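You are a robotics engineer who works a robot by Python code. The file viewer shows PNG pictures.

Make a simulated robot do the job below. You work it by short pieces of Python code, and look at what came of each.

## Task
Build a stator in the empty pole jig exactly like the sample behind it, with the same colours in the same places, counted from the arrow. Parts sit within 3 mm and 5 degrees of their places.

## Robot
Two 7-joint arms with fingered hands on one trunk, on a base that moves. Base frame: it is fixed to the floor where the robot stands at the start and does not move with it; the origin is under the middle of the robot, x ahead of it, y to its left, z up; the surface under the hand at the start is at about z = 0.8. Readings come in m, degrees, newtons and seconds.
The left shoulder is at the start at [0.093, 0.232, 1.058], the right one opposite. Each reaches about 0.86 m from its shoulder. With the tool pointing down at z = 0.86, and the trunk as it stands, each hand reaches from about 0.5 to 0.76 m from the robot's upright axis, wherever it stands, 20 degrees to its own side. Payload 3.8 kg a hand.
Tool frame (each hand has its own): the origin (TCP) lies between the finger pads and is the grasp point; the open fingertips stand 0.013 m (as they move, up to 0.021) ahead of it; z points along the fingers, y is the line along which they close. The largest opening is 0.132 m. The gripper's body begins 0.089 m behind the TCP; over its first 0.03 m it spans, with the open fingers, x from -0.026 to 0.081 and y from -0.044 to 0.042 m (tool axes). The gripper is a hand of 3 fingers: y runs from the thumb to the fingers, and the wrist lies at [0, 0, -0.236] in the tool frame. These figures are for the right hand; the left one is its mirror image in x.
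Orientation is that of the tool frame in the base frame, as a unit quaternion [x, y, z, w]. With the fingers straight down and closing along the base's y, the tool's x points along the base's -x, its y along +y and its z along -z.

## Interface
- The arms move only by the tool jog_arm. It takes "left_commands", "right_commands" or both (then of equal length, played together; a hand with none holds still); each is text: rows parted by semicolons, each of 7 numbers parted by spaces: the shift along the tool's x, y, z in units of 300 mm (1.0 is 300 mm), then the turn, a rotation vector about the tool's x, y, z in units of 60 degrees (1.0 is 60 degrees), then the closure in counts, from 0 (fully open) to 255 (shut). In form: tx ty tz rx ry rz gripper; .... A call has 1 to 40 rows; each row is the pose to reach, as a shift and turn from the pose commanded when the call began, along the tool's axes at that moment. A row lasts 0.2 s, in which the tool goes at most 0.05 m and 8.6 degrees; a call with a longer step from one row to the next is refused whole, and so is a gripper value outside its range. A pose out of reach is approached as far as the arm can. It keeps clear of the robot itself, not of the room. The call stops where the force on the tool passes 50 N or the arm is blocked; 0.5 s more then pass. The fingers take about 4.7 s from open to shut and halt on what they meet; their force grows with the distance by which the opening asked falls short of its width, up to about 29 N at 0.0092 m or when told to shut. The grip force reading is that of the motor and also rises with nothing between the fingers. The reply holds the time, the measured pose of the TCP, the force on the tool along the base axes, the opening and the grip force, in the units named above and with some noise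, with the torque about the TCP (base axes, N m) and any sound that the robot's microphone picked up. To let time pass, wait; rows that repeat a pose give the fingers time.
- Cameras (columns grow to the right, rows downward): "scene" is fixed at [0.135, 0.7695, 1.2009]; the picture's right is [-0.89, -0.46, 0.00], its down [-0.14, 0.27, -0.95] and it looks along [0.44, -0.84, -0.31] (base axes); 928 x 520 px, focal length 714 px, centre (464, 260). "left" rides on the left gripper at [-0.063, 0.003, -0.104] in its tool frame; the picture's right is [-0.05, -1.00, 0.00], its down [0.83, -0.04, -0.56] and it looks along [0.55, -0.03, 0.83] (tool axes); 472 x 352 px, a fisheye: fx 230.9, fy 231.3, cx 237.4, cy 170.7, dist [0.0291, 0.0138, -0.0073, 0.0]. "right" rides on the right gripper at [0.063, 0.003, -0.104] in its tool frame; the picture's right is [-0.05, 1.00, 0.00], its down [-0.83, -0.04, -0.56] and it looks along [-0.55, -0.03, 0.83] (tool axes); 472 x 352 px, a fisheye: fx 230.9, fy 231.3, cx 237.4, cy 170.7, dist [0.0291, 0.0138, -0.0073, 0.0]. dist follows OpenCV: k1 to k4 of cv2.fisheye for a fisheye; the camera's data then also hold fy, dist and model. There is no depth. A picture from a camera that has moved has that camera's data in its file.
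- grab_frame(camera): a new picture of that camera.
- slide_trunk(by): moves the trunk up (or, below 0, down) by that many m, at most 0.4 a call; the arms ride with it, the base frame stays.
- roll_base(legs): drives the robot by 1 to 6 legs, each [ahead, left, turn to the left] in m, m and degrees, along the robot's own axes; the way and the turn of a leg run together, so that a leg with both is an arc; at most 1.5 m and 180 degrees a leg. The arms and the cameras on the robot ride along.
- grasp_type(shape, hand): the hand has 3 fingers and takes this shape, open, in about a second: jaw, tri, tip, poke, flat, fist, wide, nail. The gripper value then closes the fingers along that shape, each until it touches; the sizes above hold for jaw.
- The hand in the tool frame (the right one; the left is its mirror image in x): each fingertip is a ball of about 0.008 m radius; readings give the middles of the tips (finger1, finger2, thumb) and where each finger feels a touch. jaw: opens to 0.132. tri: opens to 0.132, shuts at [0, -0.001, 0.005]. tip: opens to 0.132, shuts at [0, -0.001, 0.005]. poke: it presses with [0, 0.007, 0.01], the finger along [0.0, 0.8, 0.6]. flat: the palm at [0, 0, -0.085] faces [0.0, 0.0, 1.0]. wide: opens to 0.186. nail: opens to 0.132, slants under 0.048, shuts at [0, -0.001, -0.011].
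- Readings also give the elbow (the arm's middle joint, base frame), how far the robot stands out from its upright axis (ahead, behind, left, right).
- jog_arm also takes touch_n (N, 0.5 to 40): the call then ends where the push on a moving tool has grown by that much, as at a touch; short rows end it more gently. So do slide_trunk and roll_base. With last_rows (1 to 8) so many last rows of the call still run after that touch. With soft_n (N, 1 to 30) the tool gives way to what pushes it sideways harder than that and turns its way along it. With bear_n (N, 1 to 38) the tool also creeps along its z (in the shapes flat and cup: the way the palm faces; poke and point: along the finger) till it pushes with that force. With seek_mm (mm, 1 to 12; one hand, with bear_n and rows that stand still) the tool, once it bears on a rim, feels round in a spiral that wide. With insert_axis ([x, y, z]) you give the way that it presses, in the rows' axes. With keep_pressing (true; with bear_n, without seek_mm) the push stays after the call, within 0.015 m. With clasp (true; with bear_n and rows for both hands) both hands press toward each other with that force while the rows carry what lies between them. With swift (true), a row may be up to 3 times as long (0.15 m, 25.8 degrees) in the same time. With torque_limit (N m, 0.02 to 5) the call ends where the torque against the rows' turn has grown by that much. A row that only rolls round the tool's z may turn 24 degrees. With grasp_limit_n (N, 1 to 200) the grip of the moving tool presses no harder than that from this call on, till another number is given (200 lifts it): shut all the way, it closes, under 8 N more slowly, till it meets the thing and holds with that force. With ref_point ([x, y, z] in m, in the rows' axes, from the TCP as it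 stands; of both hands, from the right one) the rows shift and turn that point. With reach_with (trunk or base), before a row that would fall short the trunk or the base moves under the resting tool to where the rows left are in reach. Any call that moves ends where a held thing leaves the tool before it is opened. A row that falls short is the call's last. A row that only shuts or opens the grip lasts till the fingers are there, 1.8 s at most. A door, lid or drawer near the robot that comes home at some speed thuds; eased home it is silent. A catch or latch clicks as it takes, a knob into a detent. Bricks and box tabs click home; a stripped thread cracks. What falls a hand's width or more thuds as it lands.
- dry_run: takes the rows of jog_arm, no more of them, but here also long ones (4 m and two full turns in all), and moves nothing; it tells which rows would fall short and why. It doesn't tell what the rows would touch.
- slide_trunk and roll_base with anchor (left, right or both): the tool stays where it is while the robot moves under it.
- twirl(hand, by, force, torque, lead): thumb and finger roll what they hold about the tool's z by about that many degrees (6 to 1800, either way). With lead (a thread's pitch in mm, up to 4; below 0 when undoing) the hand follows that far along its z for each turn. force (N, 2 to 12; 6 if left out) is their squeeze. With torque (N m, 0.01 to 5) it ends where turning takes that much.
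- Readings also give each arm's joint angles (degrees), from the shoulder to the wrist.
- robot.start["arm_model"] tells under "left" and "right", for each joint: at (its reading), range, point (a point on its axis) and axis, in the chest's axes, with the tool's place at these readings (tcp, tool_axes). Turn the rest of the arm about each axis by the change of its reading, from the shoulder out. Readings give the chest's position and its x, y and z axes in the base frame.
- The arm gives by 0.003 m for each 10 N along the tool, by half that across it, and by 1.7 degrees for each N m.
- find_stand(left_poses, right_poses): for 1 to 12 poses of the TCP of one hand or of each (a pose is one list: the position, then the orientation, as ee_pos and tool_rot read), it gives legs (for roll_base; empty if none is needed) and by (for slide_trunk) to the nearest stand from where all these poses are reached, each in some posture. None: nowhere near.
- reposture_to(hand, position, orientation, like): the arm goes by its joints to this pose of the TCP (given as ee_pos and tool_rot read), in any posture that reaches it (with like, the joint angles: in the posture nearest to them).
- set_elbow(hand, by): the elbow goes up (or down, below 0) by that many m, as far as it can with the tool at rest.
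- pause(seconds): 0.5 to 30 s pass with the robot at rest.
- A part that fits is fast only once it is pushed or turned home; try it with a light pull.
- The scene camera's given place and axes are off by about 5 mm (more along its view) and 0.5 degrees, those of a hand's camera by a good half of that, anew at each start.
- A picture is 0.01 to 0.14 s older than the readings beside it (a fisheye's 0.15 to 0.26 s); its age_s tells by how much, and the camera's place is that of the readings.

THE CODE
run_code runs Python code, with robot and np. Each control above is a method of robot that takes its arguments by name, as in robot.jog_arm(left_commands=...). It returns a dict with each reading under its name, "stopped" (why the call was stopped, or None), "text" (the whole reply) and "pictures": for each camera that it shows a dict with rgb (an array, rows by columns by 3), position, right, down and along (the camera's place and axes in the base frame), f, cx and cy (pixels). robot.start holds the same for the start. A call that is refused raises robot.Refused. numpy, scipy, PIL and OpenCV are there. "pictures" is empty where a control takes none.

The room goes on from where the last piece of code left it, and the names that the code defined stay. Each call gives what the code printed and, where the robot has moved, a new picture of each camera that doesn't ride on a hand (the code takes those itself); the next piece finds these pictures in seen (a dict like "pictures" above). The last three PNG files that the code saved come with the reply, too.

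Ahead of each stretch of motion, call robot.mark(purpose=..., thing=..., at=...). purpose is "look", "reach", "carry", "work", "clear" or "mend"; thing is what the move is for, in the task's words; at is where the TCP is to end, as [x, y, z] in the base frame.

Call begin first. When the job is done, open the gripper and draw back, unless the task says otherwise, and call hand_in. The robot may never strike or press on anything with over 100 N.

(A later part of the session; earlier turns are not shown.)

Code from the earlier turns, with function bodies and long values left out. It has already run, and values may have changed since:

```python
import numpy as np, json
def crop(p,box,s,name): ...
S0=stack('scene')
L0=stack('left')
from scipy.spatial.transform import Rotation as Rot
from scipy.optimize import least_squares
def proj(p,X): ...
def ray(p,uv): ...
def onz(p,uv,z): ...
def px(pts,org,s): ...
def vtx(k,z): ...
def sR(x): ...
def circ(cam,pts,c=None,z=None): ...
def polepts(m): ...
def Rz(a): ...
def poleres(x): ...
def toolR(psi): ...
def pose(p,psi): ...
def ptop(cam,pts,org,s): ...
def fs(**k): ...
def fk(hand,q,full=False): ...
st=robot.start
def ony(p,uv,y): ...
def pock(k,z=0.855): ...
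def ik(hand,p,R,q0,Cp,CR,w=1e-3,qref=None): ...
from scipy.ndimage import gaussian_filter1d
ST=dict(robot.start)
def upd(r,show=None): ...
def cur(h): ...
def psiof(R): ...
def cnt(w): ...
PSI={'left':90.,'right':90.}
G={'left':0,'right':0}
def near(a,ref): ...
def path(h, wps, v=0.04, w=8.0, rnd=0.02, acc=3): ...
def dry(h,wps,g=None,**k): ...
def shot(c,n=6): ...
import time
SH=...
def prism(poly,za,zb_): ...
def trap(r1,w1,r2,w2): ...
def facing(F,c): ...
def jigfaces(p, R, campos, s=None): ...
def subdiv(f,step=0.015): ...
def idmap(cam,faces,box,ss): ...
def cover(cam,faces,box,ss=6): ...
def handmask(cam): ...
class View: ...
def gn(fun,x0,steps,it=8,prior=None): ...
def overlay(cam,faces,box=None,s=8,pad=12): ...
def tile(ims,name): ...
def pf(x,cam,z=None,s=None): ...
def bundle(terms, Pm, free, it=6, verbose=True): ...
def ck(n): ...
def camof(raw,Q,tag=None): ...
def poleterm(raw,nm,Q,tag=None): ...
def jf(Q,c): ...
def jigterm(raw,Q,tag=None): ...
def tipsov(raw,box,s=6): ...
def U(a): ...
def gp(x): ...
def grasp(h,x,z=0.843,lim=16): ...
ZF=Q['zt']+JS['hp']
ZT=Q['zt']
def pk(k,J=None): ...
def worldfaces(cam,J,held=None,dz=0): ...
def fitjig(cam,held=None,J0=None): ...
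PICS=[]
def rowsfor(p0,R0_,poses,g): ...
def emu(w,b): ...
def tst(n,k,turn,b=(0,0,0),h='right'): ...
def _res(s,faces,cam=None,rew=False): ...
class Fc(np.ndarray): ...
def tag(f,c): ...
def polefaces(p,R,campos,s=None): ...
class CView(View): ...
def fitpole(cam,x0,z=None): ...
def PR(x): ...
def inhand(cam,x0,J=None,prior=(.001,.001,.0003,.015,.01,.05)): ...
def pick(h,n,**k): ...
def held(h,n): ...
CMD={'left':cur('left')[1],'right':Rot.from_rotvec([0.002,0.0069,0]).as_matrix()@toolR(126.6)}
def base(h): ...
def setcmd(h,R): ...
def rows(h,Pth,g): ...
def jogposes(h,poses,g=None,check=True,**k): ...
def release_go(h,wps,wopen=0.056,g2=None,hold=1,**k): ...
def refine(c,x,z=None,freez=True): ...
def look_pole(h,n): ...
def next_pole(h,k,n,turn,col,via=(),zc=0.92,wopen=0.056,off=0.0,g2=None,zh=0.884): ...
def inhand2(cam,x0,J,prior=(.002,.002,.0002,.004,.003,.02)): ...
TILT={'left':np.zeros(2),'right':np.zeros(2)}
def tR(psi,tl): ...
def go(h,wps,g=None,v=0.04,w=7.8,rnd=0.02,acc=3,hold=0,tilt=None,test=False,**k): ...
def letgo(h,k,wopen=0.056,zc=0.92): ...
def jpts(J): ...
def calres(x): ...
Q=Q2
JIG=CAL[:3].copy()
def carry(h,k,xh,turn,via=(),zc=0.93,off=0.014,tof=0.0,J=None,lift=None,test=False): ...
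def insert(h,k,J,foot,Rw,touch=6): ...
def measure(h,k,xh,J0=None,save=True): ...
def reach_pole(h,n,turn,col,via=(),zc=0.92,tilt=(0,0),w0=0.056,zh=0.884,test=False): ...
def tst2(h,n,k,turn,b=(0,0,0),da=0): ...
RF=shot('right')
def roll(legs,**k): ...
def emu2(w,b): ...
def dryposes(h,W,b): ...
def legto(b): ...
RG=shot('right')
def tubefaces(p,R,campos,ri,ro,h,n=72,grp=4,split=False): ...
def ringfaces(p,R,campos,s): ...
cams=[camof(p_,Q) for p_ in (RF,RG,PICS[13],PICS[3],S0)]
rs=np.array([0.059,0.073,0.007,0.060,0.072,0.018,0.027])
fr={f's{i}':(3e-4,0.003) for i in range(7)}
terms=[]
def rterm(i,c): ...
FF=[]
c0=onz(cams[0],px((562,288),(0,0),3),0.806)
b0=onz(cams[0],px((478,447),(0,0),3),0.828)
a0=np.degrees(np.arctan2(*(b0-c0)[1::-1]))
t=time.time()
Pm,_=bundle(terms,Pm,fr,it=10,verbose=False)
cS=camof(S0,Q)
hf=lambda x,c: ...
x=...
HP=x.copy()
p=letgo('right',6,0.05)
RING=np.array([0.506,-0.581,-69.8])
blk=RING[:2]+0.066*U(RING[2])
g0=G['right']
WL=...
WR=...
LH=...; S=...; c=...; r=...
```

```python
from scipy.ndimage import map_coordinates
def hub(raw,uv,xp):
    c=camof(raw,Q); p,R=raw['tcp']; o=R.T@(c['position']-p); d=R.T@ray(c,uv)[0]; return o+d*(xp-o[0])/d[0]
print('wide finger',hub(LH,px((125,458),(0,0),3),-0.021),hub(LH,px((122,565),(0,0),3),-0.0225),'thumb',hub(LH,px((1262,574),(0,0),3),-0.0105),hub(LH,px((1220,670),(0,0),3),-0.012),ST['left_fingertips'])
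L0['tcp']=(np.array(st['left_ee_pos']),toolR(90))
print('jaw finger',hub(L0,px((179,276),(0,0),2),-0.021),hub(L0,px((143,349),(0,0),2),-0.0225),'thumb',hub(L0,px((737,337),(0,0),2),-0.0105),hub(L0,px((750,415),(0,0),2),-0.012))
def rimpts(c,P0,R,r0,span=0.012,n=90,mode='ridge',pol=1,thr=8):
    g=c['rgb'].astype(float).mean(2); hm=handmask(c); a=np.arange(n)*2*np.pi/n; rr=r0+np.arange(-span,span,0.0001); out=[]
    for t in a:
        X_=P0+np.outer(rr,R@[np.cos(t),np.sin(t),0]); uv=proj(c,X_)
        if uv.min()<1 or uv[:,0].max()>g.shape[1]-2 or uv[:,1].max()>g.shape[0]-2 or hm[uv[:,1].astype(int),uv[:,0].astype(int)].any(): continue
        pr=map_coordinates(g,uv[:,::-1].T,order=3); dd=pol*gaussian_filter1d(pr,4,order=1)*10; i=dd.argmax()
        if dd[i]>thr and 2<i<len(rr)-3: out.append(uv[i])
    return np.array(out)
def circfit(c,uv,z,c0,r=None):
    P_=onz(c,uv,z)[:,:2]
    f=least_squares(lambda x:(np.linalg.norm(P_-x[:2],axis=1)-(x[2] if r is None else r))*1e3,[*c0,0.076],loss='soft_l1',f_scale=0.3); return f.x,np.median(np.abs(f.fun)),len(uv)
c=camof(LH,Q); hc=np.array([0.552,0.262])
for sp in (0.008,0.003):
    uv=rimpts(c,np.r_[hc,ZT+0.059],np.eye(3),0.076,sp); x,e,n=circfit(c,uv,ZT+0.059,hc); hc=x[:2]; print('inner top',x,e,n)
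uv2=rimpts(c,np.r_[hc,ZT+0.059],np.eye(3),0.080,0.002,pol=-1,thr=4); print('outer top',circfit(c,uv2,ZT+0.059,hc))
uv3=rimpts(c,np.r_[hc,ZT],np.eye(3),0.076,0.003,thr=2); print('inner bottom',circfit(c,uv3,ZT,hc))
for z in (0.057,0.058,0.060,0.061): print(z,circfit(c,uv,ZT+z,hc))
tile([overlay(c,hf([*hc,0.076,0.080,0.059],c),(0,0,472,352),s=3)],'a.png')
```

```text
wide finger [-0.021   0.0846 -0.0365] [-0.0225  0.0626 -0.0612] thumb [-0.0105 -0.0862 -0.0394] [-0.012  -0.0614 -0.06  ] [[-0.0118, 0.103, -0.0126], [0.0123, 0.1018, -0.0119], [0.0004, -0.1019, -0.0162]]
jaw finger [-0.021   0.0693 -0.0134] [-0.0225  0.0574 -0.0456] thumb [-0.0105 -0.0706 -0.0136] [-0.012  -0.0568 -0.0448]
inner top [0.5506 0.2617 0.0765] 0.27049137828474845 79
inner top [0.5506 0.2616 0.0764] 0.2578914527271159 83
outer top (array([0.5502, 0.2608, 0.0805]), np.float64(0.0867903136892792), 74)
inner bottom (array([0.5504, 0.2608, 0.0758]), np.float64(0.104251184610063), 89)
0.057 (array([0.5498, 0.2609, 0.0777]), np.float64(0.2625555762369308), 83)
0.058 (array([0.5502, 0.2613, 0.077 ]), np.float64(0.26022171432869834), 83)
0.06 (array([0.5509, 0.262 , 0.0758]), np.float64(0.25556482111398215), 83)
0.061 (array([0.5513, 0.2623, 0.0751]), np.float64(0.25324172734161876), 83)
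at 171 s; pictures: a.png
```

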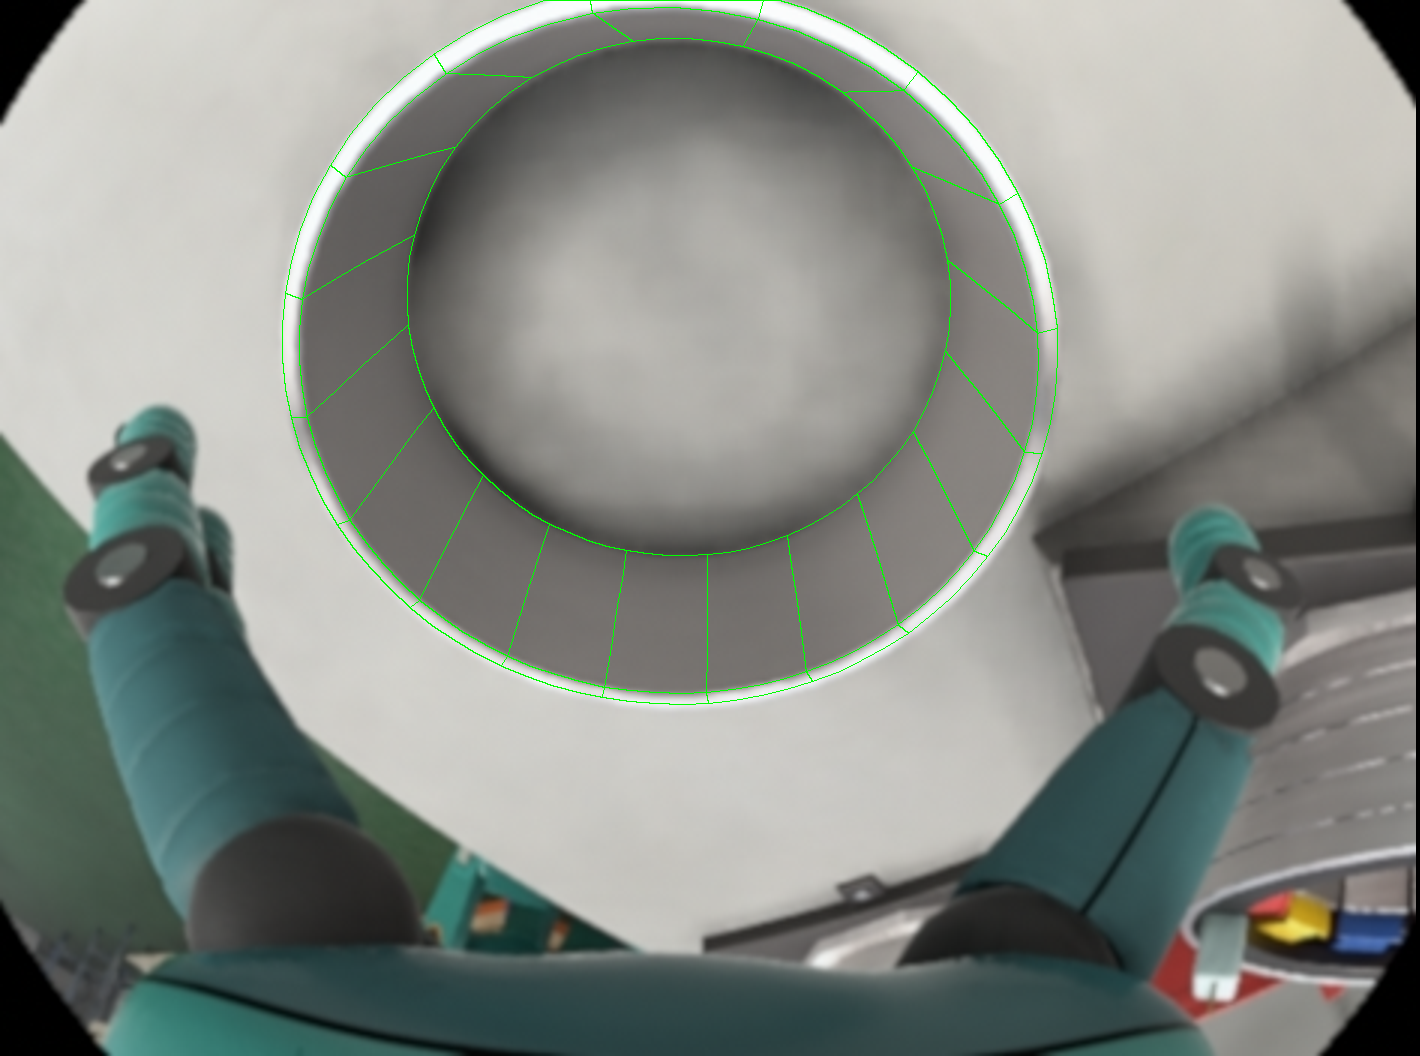

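```python
print(hub(LH,px((160,440),(0,0),3),-0.012),hub(LH,px((1213,550),(0,0),3),0.0))
hc=np.array([0.5504,0.261]); HH=0.0595
robot.mark(purpose='reach',thing='housing',at=[0.5504,0.261,0.843])
go('left',[(*hc,0.86,140),(*hc,0.843,140)],v=0.015,acc=2,rnd=0.008,hold=3,g=lambda P_:[0]*(len(P_)-2)+[255]*2,grasp_limit_n=24)
print(ST['left_fingertips'])
def housing_in(raw,c0,z0_,free=True):
    c=camof(raw,Q); x=np.r_[c0,z0_,0,0]
    for sp in (0.006,0.0025):
        R=Rot.from_rotvec([x[3],x[4],0]).as_matrix()
        uv=rimpts(c,x[:3],R,0.0764,sp); D=ray(c,uv)
        def res(x):
            n=Rot.from_rotvec([x[3],x[4],0]).as_matrix()[:,2]; P_=c['position']+D*(((x[:3]-c['position'])@n)/(D@n))[:,None]
            return np.r_[(np.linalg.norm(P_-x[:3],axis=1)-0.0761)*1e3,x[3:]*(10 if free else 1e3)]
        f=least_squares(res,x,loss='soft_l1',f_scale=0.3); x=f.x
    return x,np.median(np.abs(f.fun)),len(uv)
LH2=shot('left'); PICS.append(LH2); print(housing_in(LH,hc,ZT+HH)); print(housing_in(LH2,hc,ZT+HH)); print(housing_in(LH2,hc,ZT+HH,False))
tile([tipsov(LH2,(0,0,472,352),3)],'a.png'); S=shot('scene'); crop(S,(220,250,450,480),4,'b.png')
```

```text
[-0.012   0.099  -0.0149] [ 0.     -0.096  -0.0188]
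t 173.4 stopped: None | pos [0.5507 0.2605 0.8466] psi 139.95 zaxis [0.0036 0.0017] F [0.8, -0.9, 2.5] T [-0.06, -0.07, 0.07] open 0.1641 gf 24.3 q [98.2, 71.2, -101.4, 74.9, -73.4, 65.7, -28.1]
    {'left_mean force': [0.15, -0.18, 0.69], 'left_touch': [[-0.012, 0.0795, -0.0155], [0.0101, 0.0789, -0.0167], [-0.0008, -0.0793, -0.0157]], 'right_mean force': [0.01, 0.04, 0.06], "left joints allow a turn about the tool's z of": [140.0, -210.0]}
[[-0.0121, 0.0865, -0.0034], [0.0125, 0.0867, -0.0034], [0.0004, -0.0881, -0.0049]]
(array([0.551 , 0.2615, 0.8594, 0.0065, 0.0044]), np.float64(0.27593715581901435), 83)
(array([ 0.5518,  0.2614,  0.8596, -0.0063,  0.0014]), np.float64(0.15664776214541903), 70)
(array([ 0.5518,  0.2611,  0.8598, -0.0001,  0.    ]), np.float64(0.18894175292023807), 69)
at 173 s; pictures: scene, a.png, b.png
```

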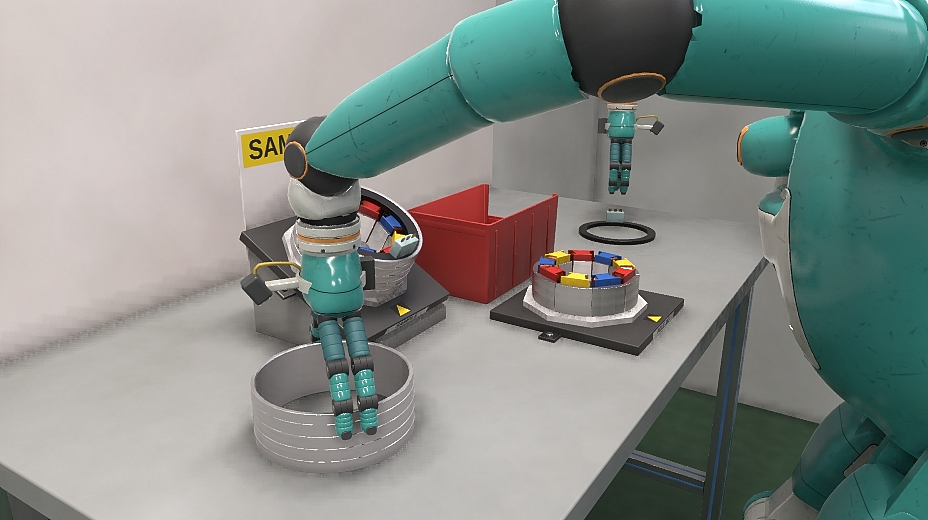

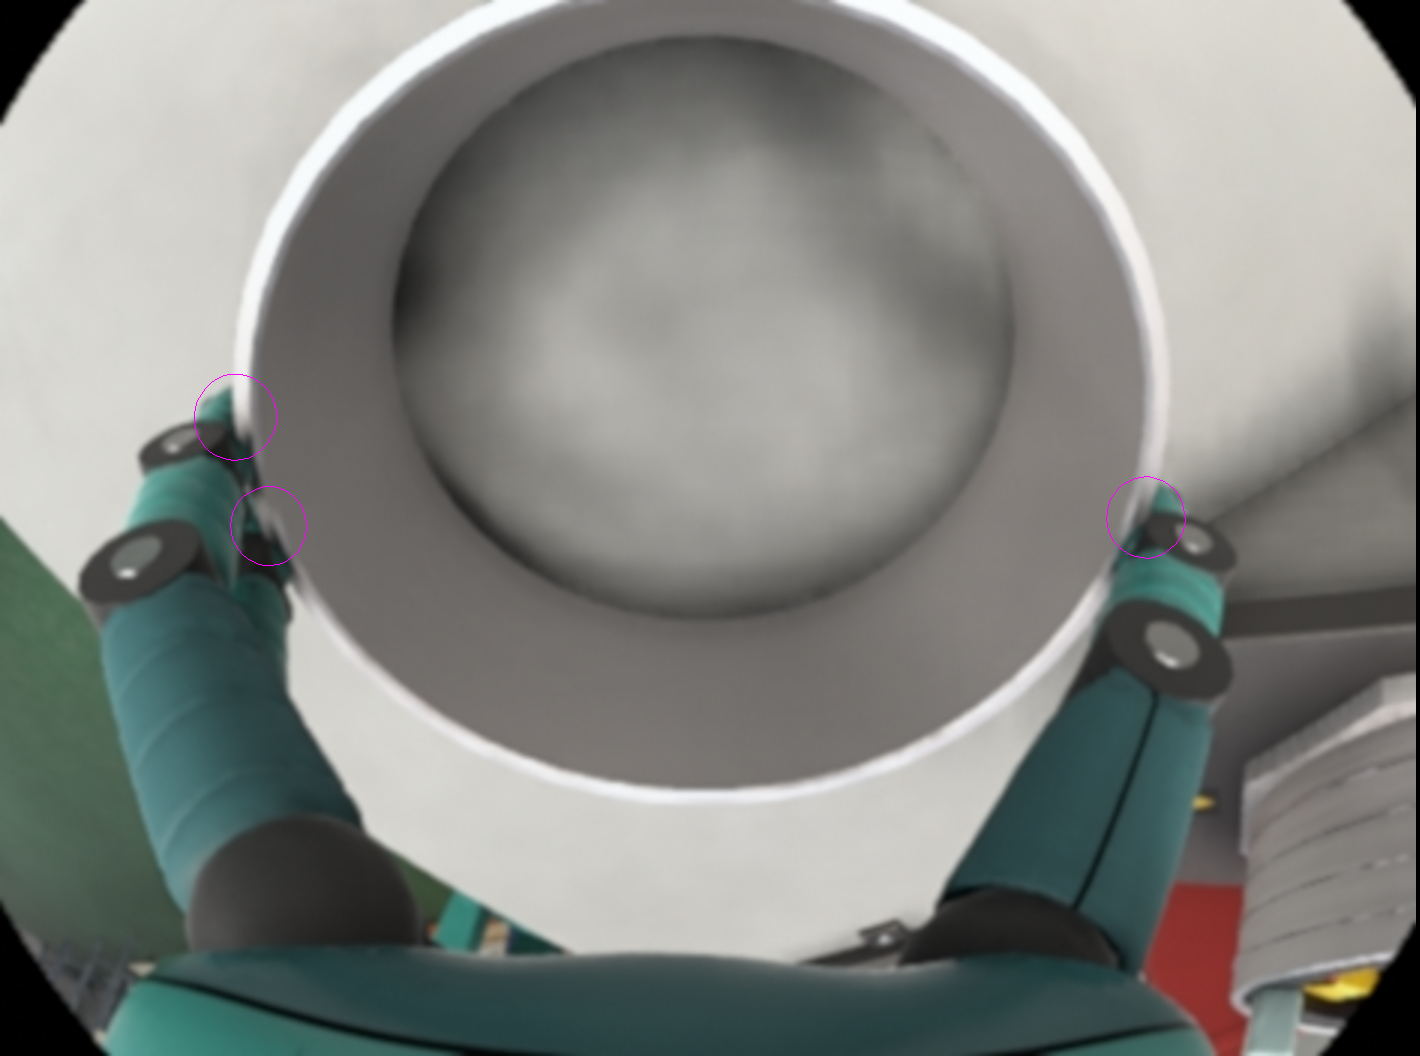

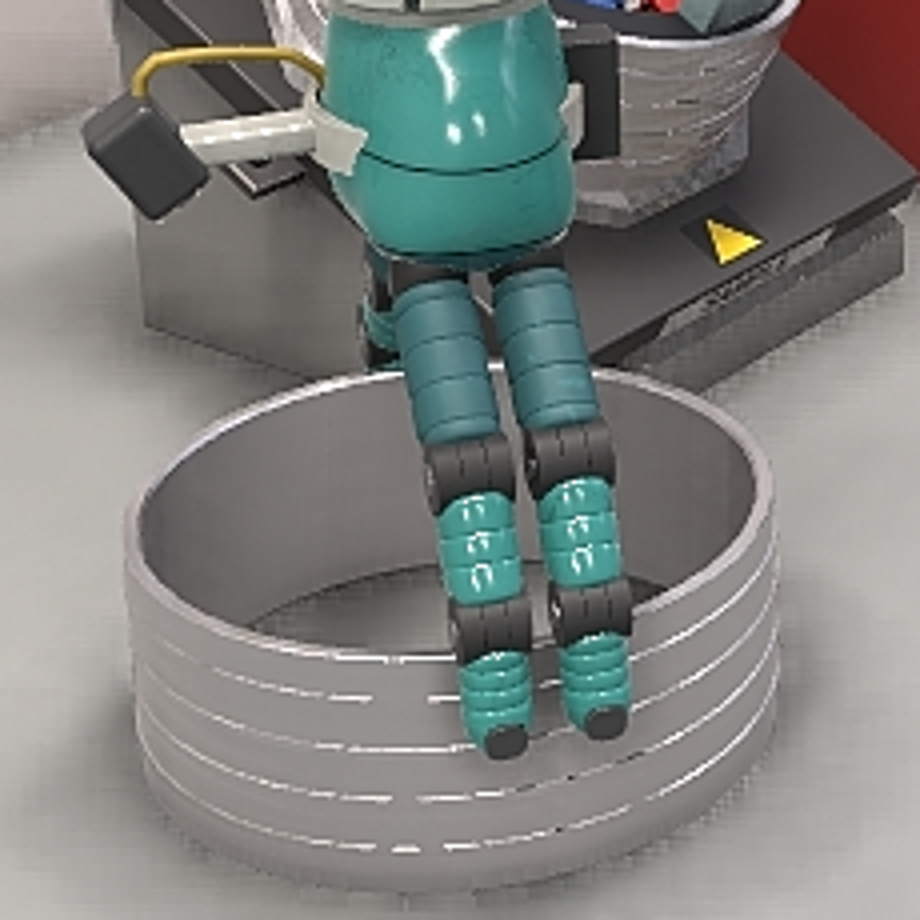

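```python
robot.mark(purpose='carry',thing='housing',at=[0.430,-0.161,0.867])
p,R=cur('left'); x0_=housing_in(LH2,hc,ZT+HH)[0]; t0=R.T@(x0_[:3]-p)
go('left',[(p[0],p[1],p[2]+0.02,140)],v=0.01,acc=2,hold=2); print(ST['left_fingertips'])
LH3=shot('left'); PICS.append(LH3); p,R=cur('left'); q_=p+R@t0; x1_=housing_in(LH3,q_[:2],q_[2]); print(x1_,t0,R.T@(x1_[0][:3]-p))
```

```text
t 174.7 stopped: None | pos [0.5495 0.2609 0.8644] psi 139.80 zaxis [-0.0017  0.0036] F [0.4, 0.2, -3.2] T [-0.03, 0.04, -0.01] open 0.1619 gf 24.2 q [100.0, 72.5, -100.8, 75.8, -73.3, 68.1, -28.0]
    {'left_mean force': [-0.14, -0.49, -3.62], 'left_touch': [[-0.0124, 0.0794, -0.0154], [0.0106, 0.0787, -0.0163], [0.0003, -0.08, -0.0149]], 'right_mean force': [0.56, 0.11, -0.16], "left joints allow a turn about the tool's z of": [140.0, -210.0]}
[[-0.0117, 0.0877, -0.0036], [0.0121, 0.0873, -0.0038], [0.0002, -0.0887, -0.0038]]
(array([ 0.55  ,  0.2629,  0.8769, -0.0017,  0.0122]), np.float64(0.19620653554433543), 70) [-0.0015 -0.0003 -0.013 ] [-0.0019  0.0009 -0.0125]
at 175 s; pictures: scene
```

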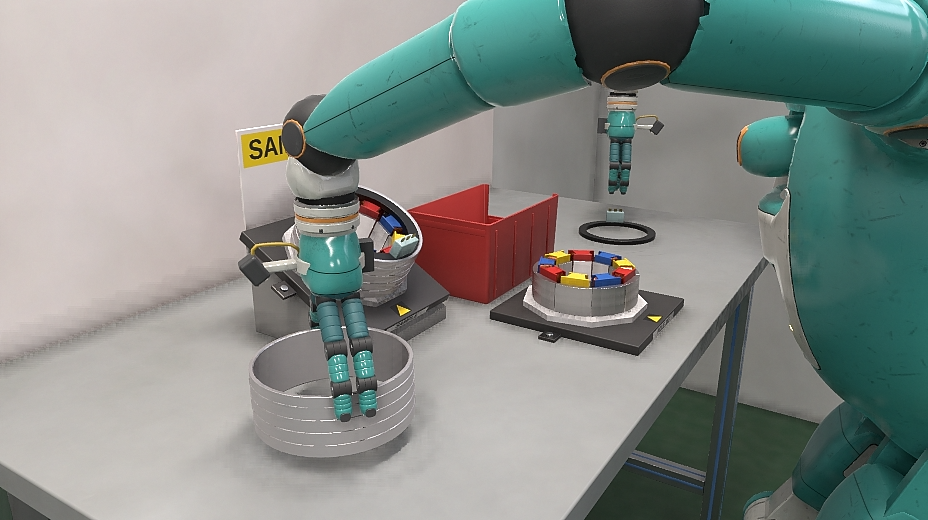

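```python
th_=R.T@(x1_[0][:3]-p); t_=np.array([0.4305,-0.161])-(toolR(115)@th_)[:2]
go('left',[(0.535,0.25,0.895,139),(0.465,0.16,0.935,132),(*t_,0.942,115),(*t_,0.917,115)],v=0.03,acc=4,hold=3); print(ST['left_fingertips'])
LH4=shot('left'); PICS.append(LH4); p,R=cur('left'); q_=p+R@th_; x2_=housing_in(LH4,q_[:2],q_[2]); print(x2_,R.T@(x2_[0][:3]-p))
c=camof(LH4,Q); tile([overlay(c,worldfaces(c,JIG),(40,0,430,300),s=4)],'a.png'); crop(LH4,(40,0,430,300),4,'b.png')
S=shot('scene'); crop(S,(490,170,690,350),6,'c.png')
```

```text
t 179.4 stopped: None | pos [ 0.4282 -0.1631  0.9169] psi 114.96 zaxis [0. 0.] F [0.2, 0.5, -4.6] T [-0.01, 0.04, 0.01] open 0.1639 gf 23.8 q [118.8, 38.2, -94.7, 110.9, -79.2, 69.1, 20.9]
    {'left_mean force': [-0.02, -0.47, -3.71], 'left_touch': [[-0.0124, 0.0794, -0.015], [0.0095, 0.0788, -0.0164], [0.0001, -0.0799, -0.0158]], 'right_mean force': [-0.6, 0.11, -0.09], "left joints allow a turn about the tool's z of": [190.0, -210.0]}
[[-0.0121, 0.087, -0.0043], [0.0128, 0.0865, -0.0035], [-0.0004, -0.0881, -0.0051]]
(array([ 0.4317, -0.162 ,  0.9292, -0.0077,  0.0215]), np.float64(0.1801149754567105), 69) [-0.0036 -0.0005 -0.0123]
at 179 s; pictures: scene, a.png, b.png, c.png
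```

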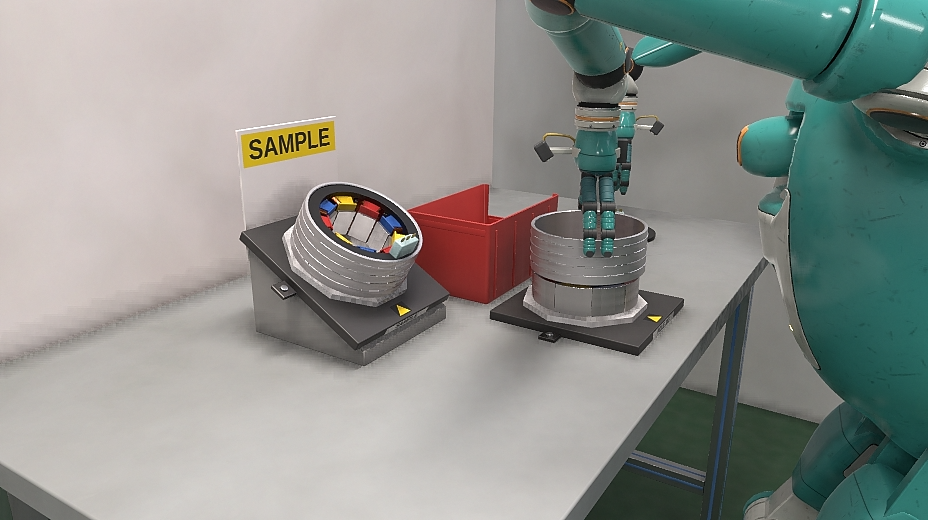

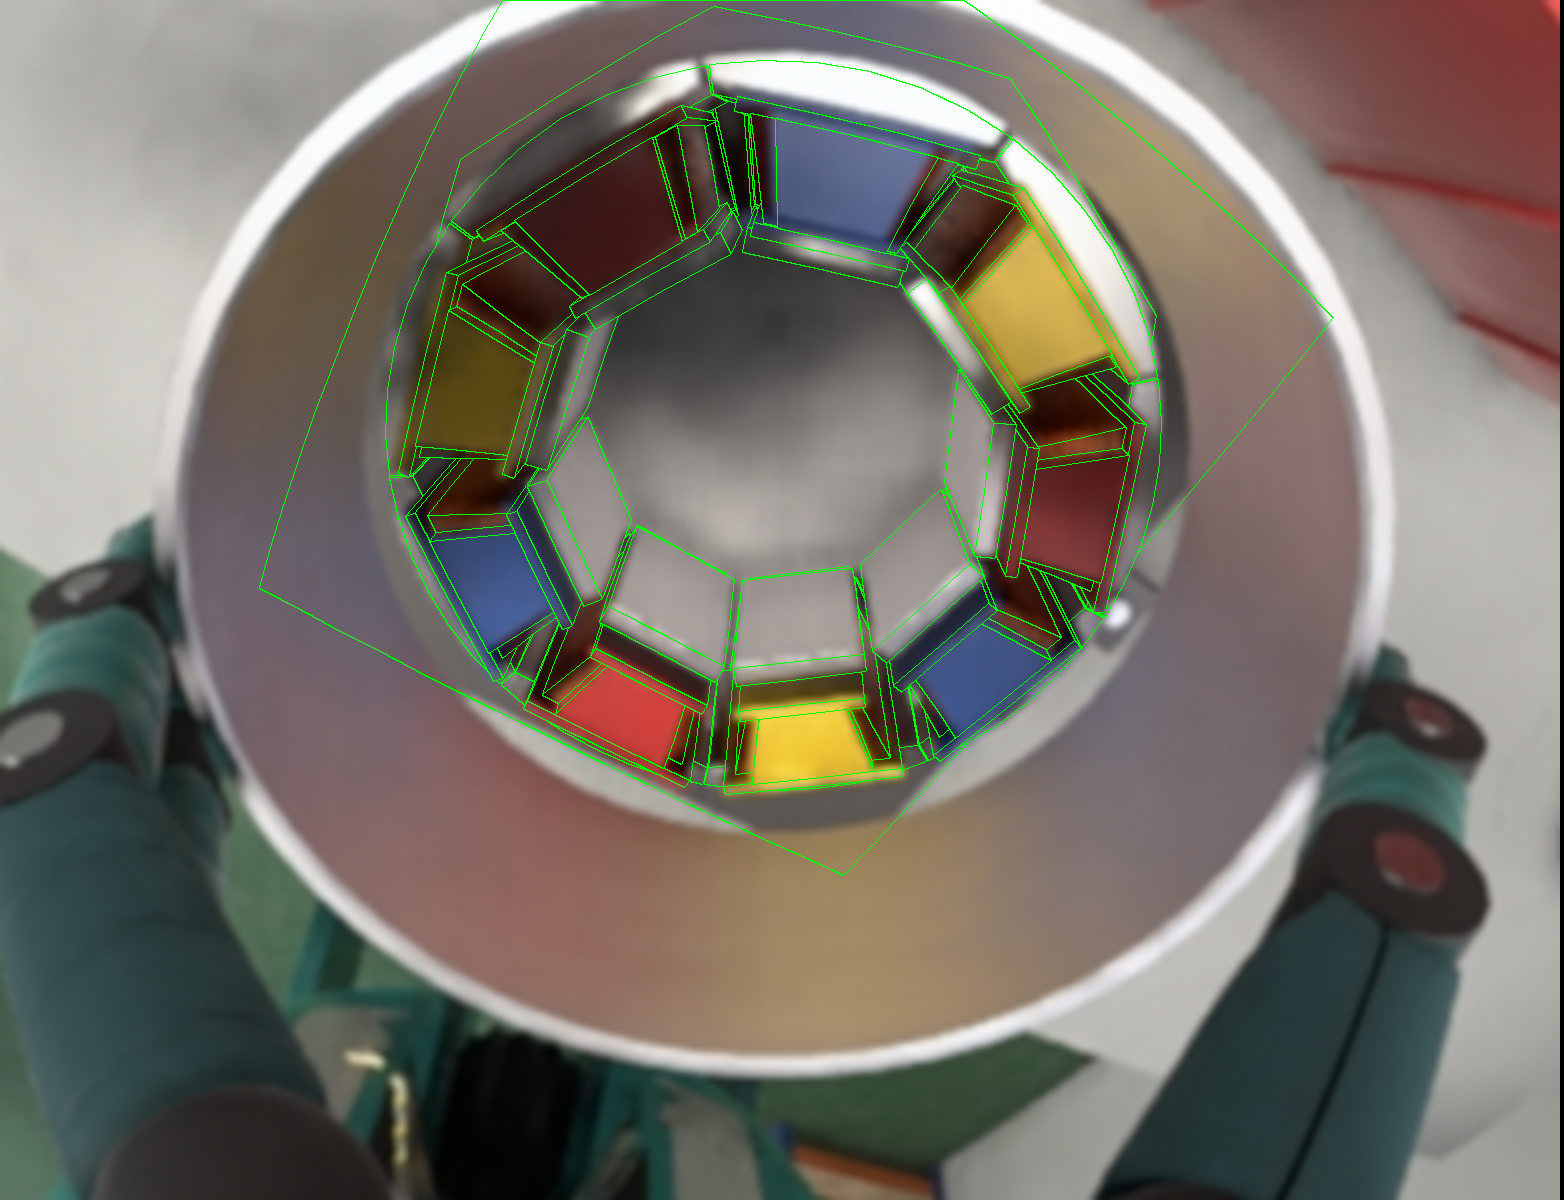

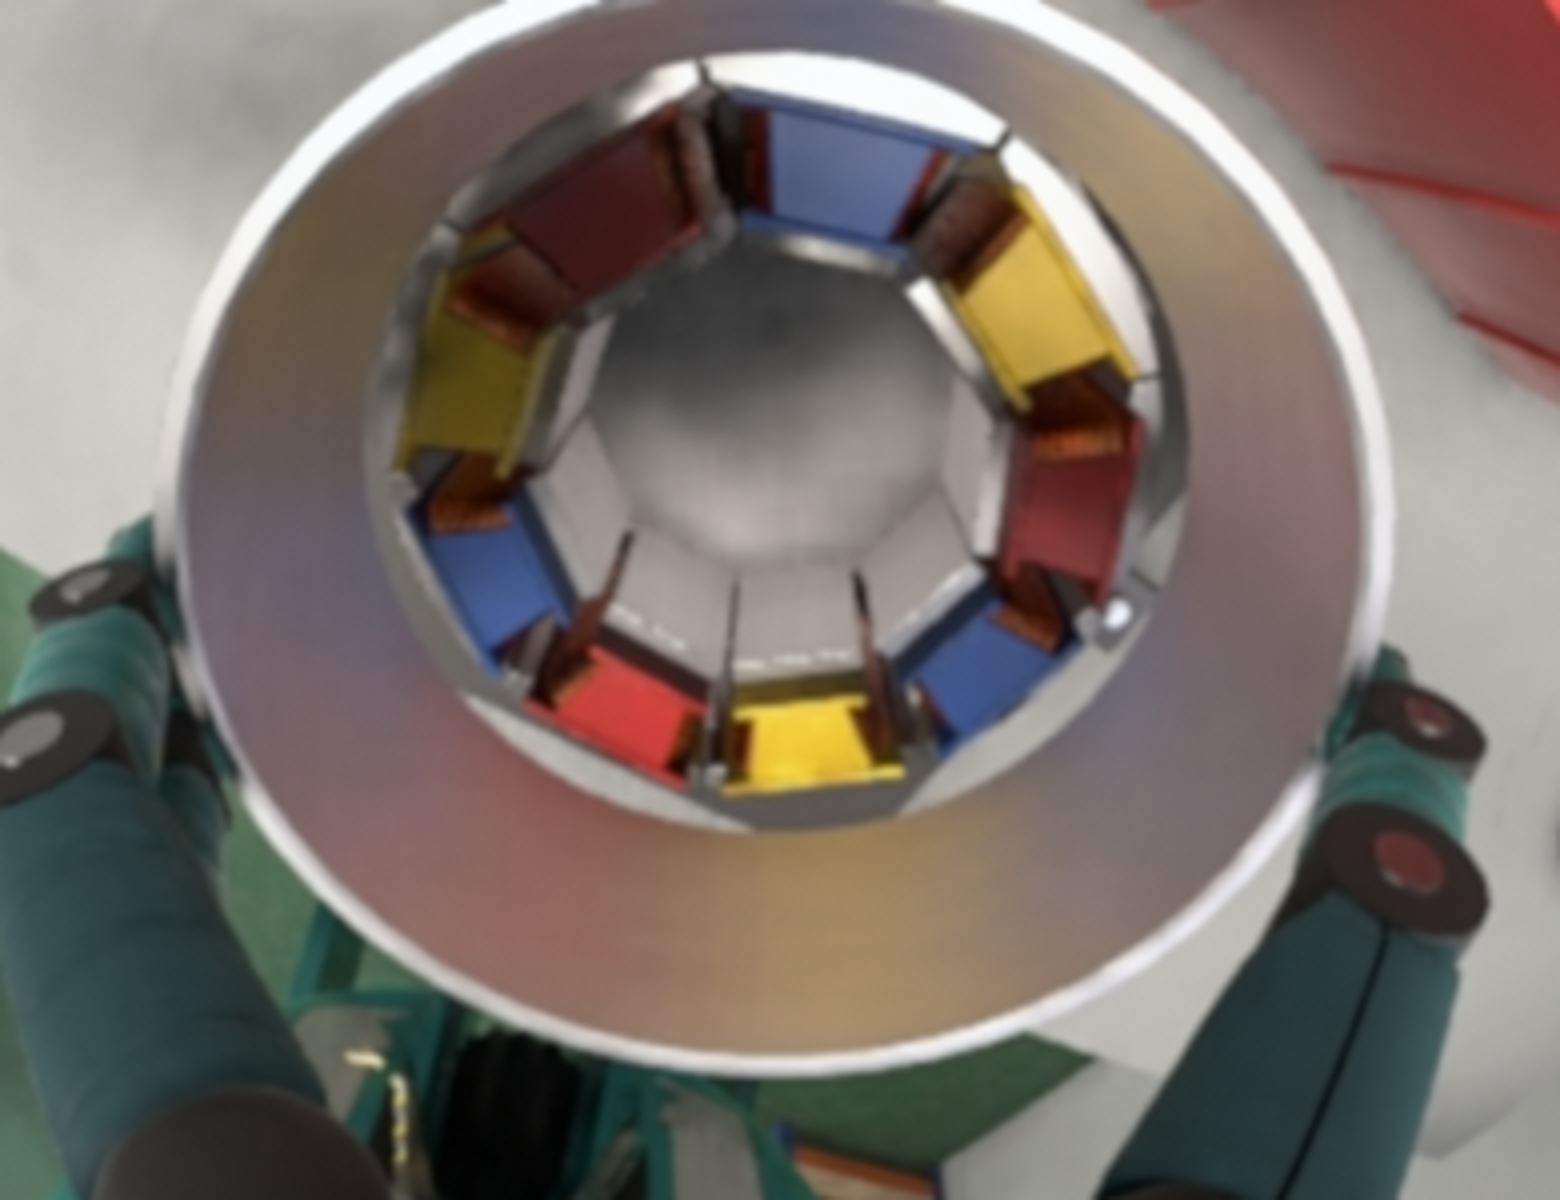

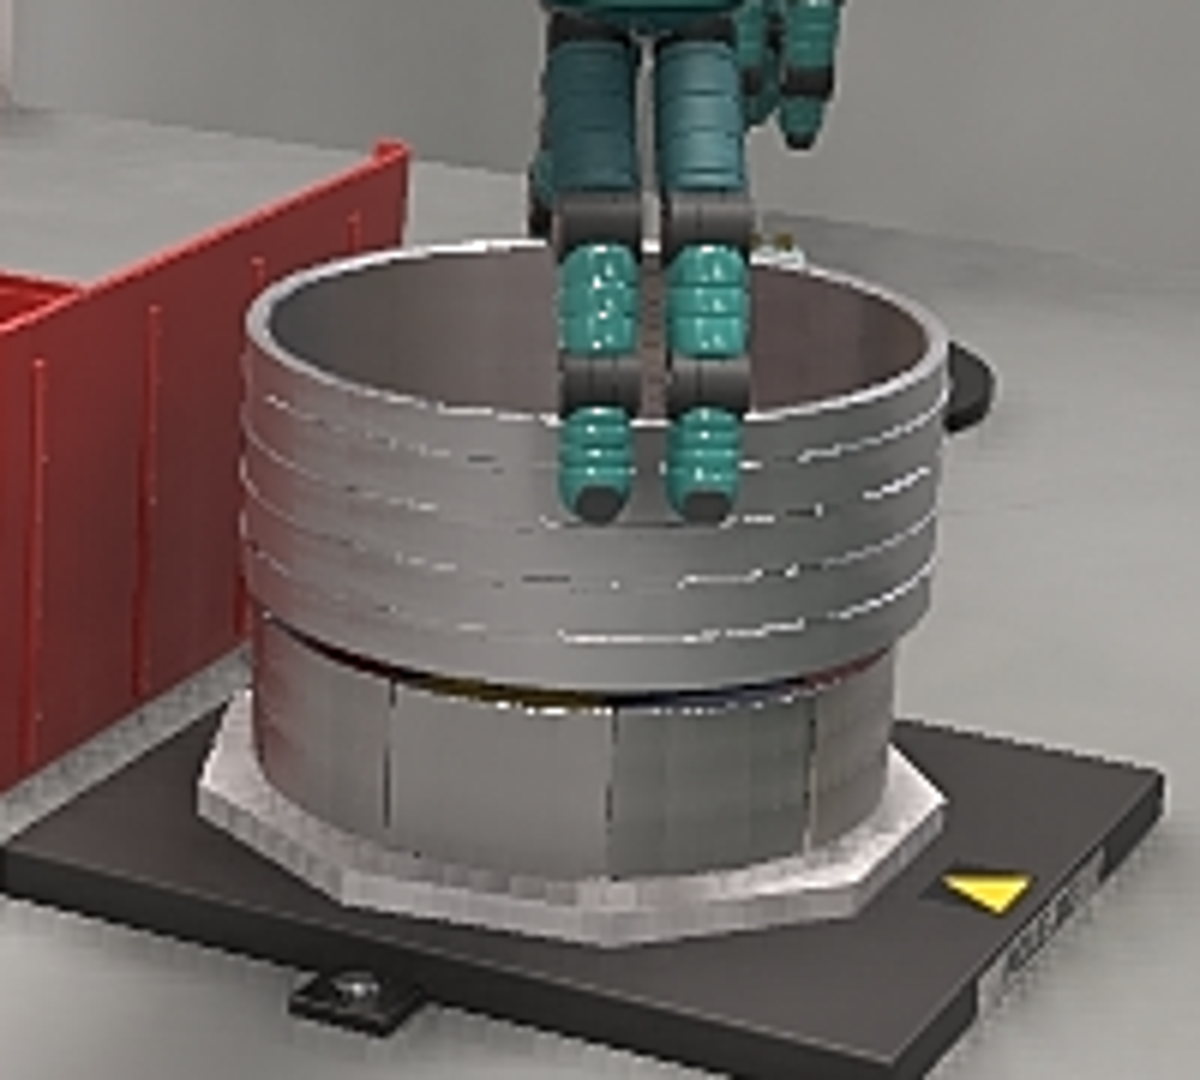

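```python
def edgepts(c,P0,R,r0,span,n=120,thr=6):
    im=c['rgb'].astype(float); hm=handmask(c); rr=r0+np.arange(-span,span,0.0001); out=[]
    for t in np.arange(n)*2*np.pi/n:
        uv=proj(c,P0+np.outer(rr,R@[np.cos(t),np.sin(t),0]))
        if uv.min()<1 or uv[:,0].max()>im.shape[1]-2 or uv[:,1].max()>im.shape[0]-2 or hm[uv[:,1].astype(int),uv[:,0].astype(int)].any(): continue
        dd=np.sqrt(np.mean([(gaussian_filter1d(map_coordinates(im[...,k],uv[:,::-1].T,order=1),5,order=1,mode='nearest')*10)**2 for k in range(3)],0)); i=dd.argmax()
        if dd[i]>thr and 4<i<len(rr)-5: out.append(uv[i])
    return np.array(out)
def housing2(raw,x):
    c=camof(raw,Q); x=np.array(x)
    for sp in (0.003,0.0018):
        R=Rot.from_rotvec([x[3],x[4],0]).as_matrix()
        D1=ray(c,rimpts(c,x[:3],R,0.0764,0.0025)); uvb=edgepts(c,x[:3]-HH*R[:,2],R,0.076,sp); D2=ray(c,uvb)
        def res(x):
            n=Rot.from_rotvec([x[3],x[4],0]).as_matrix()[:,2]; o=[]
            for D,C in ((D1,x[:3]),(D2,x[:3]-HH*n)):
                P_=c['position']+D*(((C-c['position'])@n)/(D@n))[:,None]; o.append((np.linalg.norm(P_-C,axis=1)-0.076)*1e3)
            return np.concatenate(o)
        f=least_squares(res,x,loss='soft_l1',f_scale=0.3); x=f.x
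    n=Rot.from_rotvec([x[3],x[4],0]).as_matrix()[:,2]; return x,x[:3]-HH*n,np.median(np.abs(f.fun)),uvb
def polering(c,J0,centre=None,rad=0.074):
    def faces(J): return [f for d,F in sorted([(np.linalg.norm(pk(k,J)[:2]-c['position'][:2]),pf(pk(k,J),c,ZF+J[3],{**SH,'zb':0.009})) for k in range(9)],key=lambda a:-a[0]) for f in F]
    J=np.r_[J0[:3],0]; v=View(c,faces(J),3); v.chroma=False
    if centre is not None:
        a=np.linspace(0,2*np.pi,60); m=idmap(c,[centre+rad*np.c_[np.cos(a),np.sin(a),0*a]],v.box,1)==0
        keep=~m[v.m]; v.m=v.m&~m; v.Y=v.Y[keep]; v.B=v.B[:,keep]; v.w=v.w[keep]
    J=gn(lambda x,rew:v.res(faces(x),rew=rew),J,[3e-4,3e-4,.3,5e-4],it=10,prior=np.array([.01,.01,3,.002])); return J,faces(J)
xH,bot,e,uvb=housing2(LH4,x2_[0]); print(xH,bot,e,len(uvb),circfit(c,uvb,bot[2],bot[:2]))
Jh,F=polering(c,JIG+[0.0005,0.001,0],bot); print(Jh,'offset mm',1e3*(Jh[:2]-bot[:2]))
print('on table',housing2(LH2,x0_)[:3])
Rh=Rot.from_rotvec([xH[3],xH[4],0]).as_matrix()
tile([overlay(c,F+tubefaces(bot,Rh,c['position'],0.076,0.080,HH),(40,0,430,300),s=4)],'a.png')
```

```text
[ 0.4321 -0.1618  0.9286 -0.0161  0.0389] [ 0.4297 -0.1628  0.8691] 0.23179884430173103 97 (array([ 0.428 , -0.1633,  0.0767]), np.float64(0.2444617248101022), 97)
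[ 0.4313 -0.1607 -4.3262  0.0016] offset mm [1.5732 2.0761]
on table (array([ 0.5521,  0.2614,  0.8591, -0.0155,  0.0103]), array([0.5515, 0.2605, 0.7996]), np.float64(0.19661356685327785))
at 179 s; pictures: a.png
```

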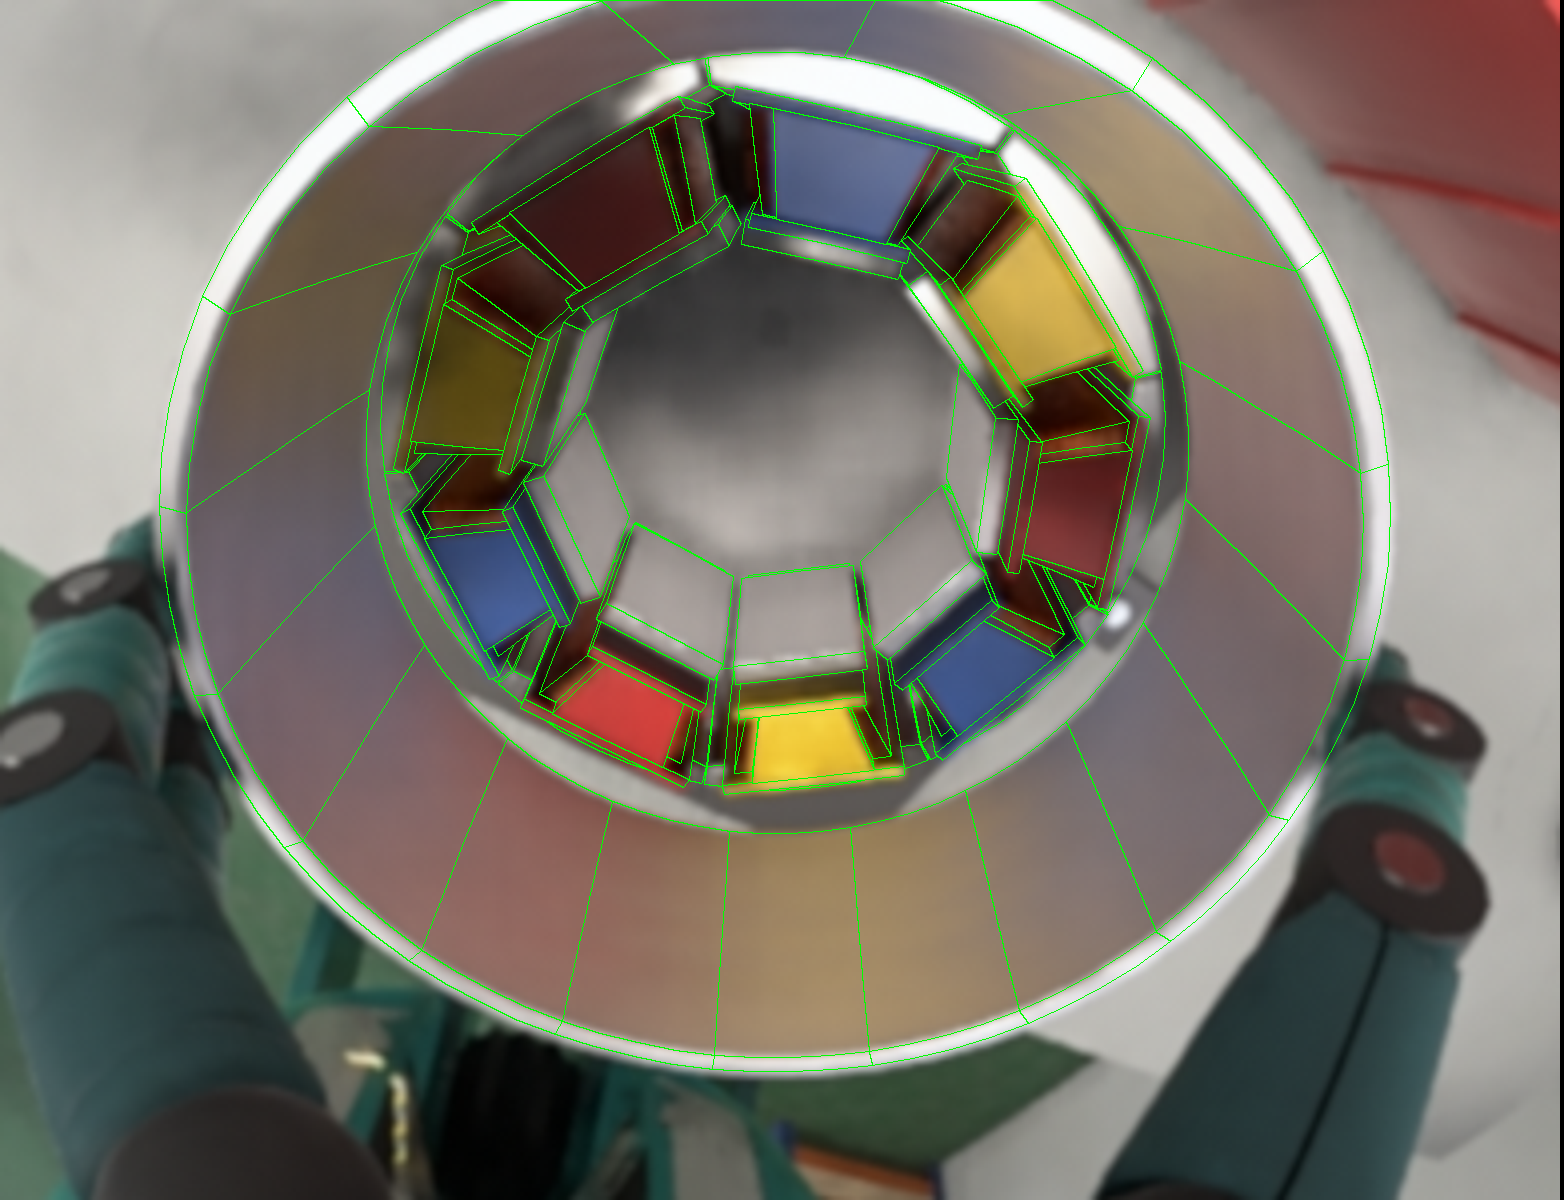

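```python
p,R=cur('left'); botc=np.array([0.4289,-0.163,0.8693]); tgt=botc[:2]+[0.0022,0.0021]
dR=Rot.from_rotvec(-0.018*R[:,1]).as_matrix(); off=dR@(p-botc); R2=dR@CMD['left']
zs=[0.8685,0.867,0.8645,0.861,0.857,0.852,0.847,0.842,0.837,0.832,0.827,0.823,0.820,0.8175,0.815]
r=jogposes('left',[(np.r_[tgt,z]+off,R2) for z in zs],touch_n=7)
LH5=shot('left'); PICS.append(LH5); p2,R3=cur('left'); print('bottom',p2+R3@R.T@(botc-p))
crop(LH5,(40,0,430,300),3,'b.png'); S=shot('scene'); crop(S,(490,190,690,350),6,'c.png')
```

```text
t 183.1 stopped: stopped in row 15 (left hand): the force on the tool changed by as much as was asked; the commanded pose now lies on the row's line, as far along as the tool got | pos [ 0.4308 -0.1622  0.8681] psi 115.07 zaxis [0.0128 0.0069] F [-0.3, -0.3, -1.3] T [0.04, -0.02, -0.02] open 0.164 gf 23.7 q [114.6, 35.3, -98.2, 110.2, -86.2, 66.0, 23.6]
    {'left_touch': [[-0.0119, 0.0782, -0.0158], [0.0098, 0.0786, -0.0161], [-0.0001, -0.0802, -0.0161]], "left joints allow a turn about the tool's z of": [190.0, -150.0], 'stopped in row 15 (left hand)': "the force on the tool changed by as much as was asked; the commanded pose now lies on the row's line, as far along as the tool got"}
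bottom [ 0.4321 -0.1618  0.8205]
at 183 s; pictures: scene, b.png, c.png
```

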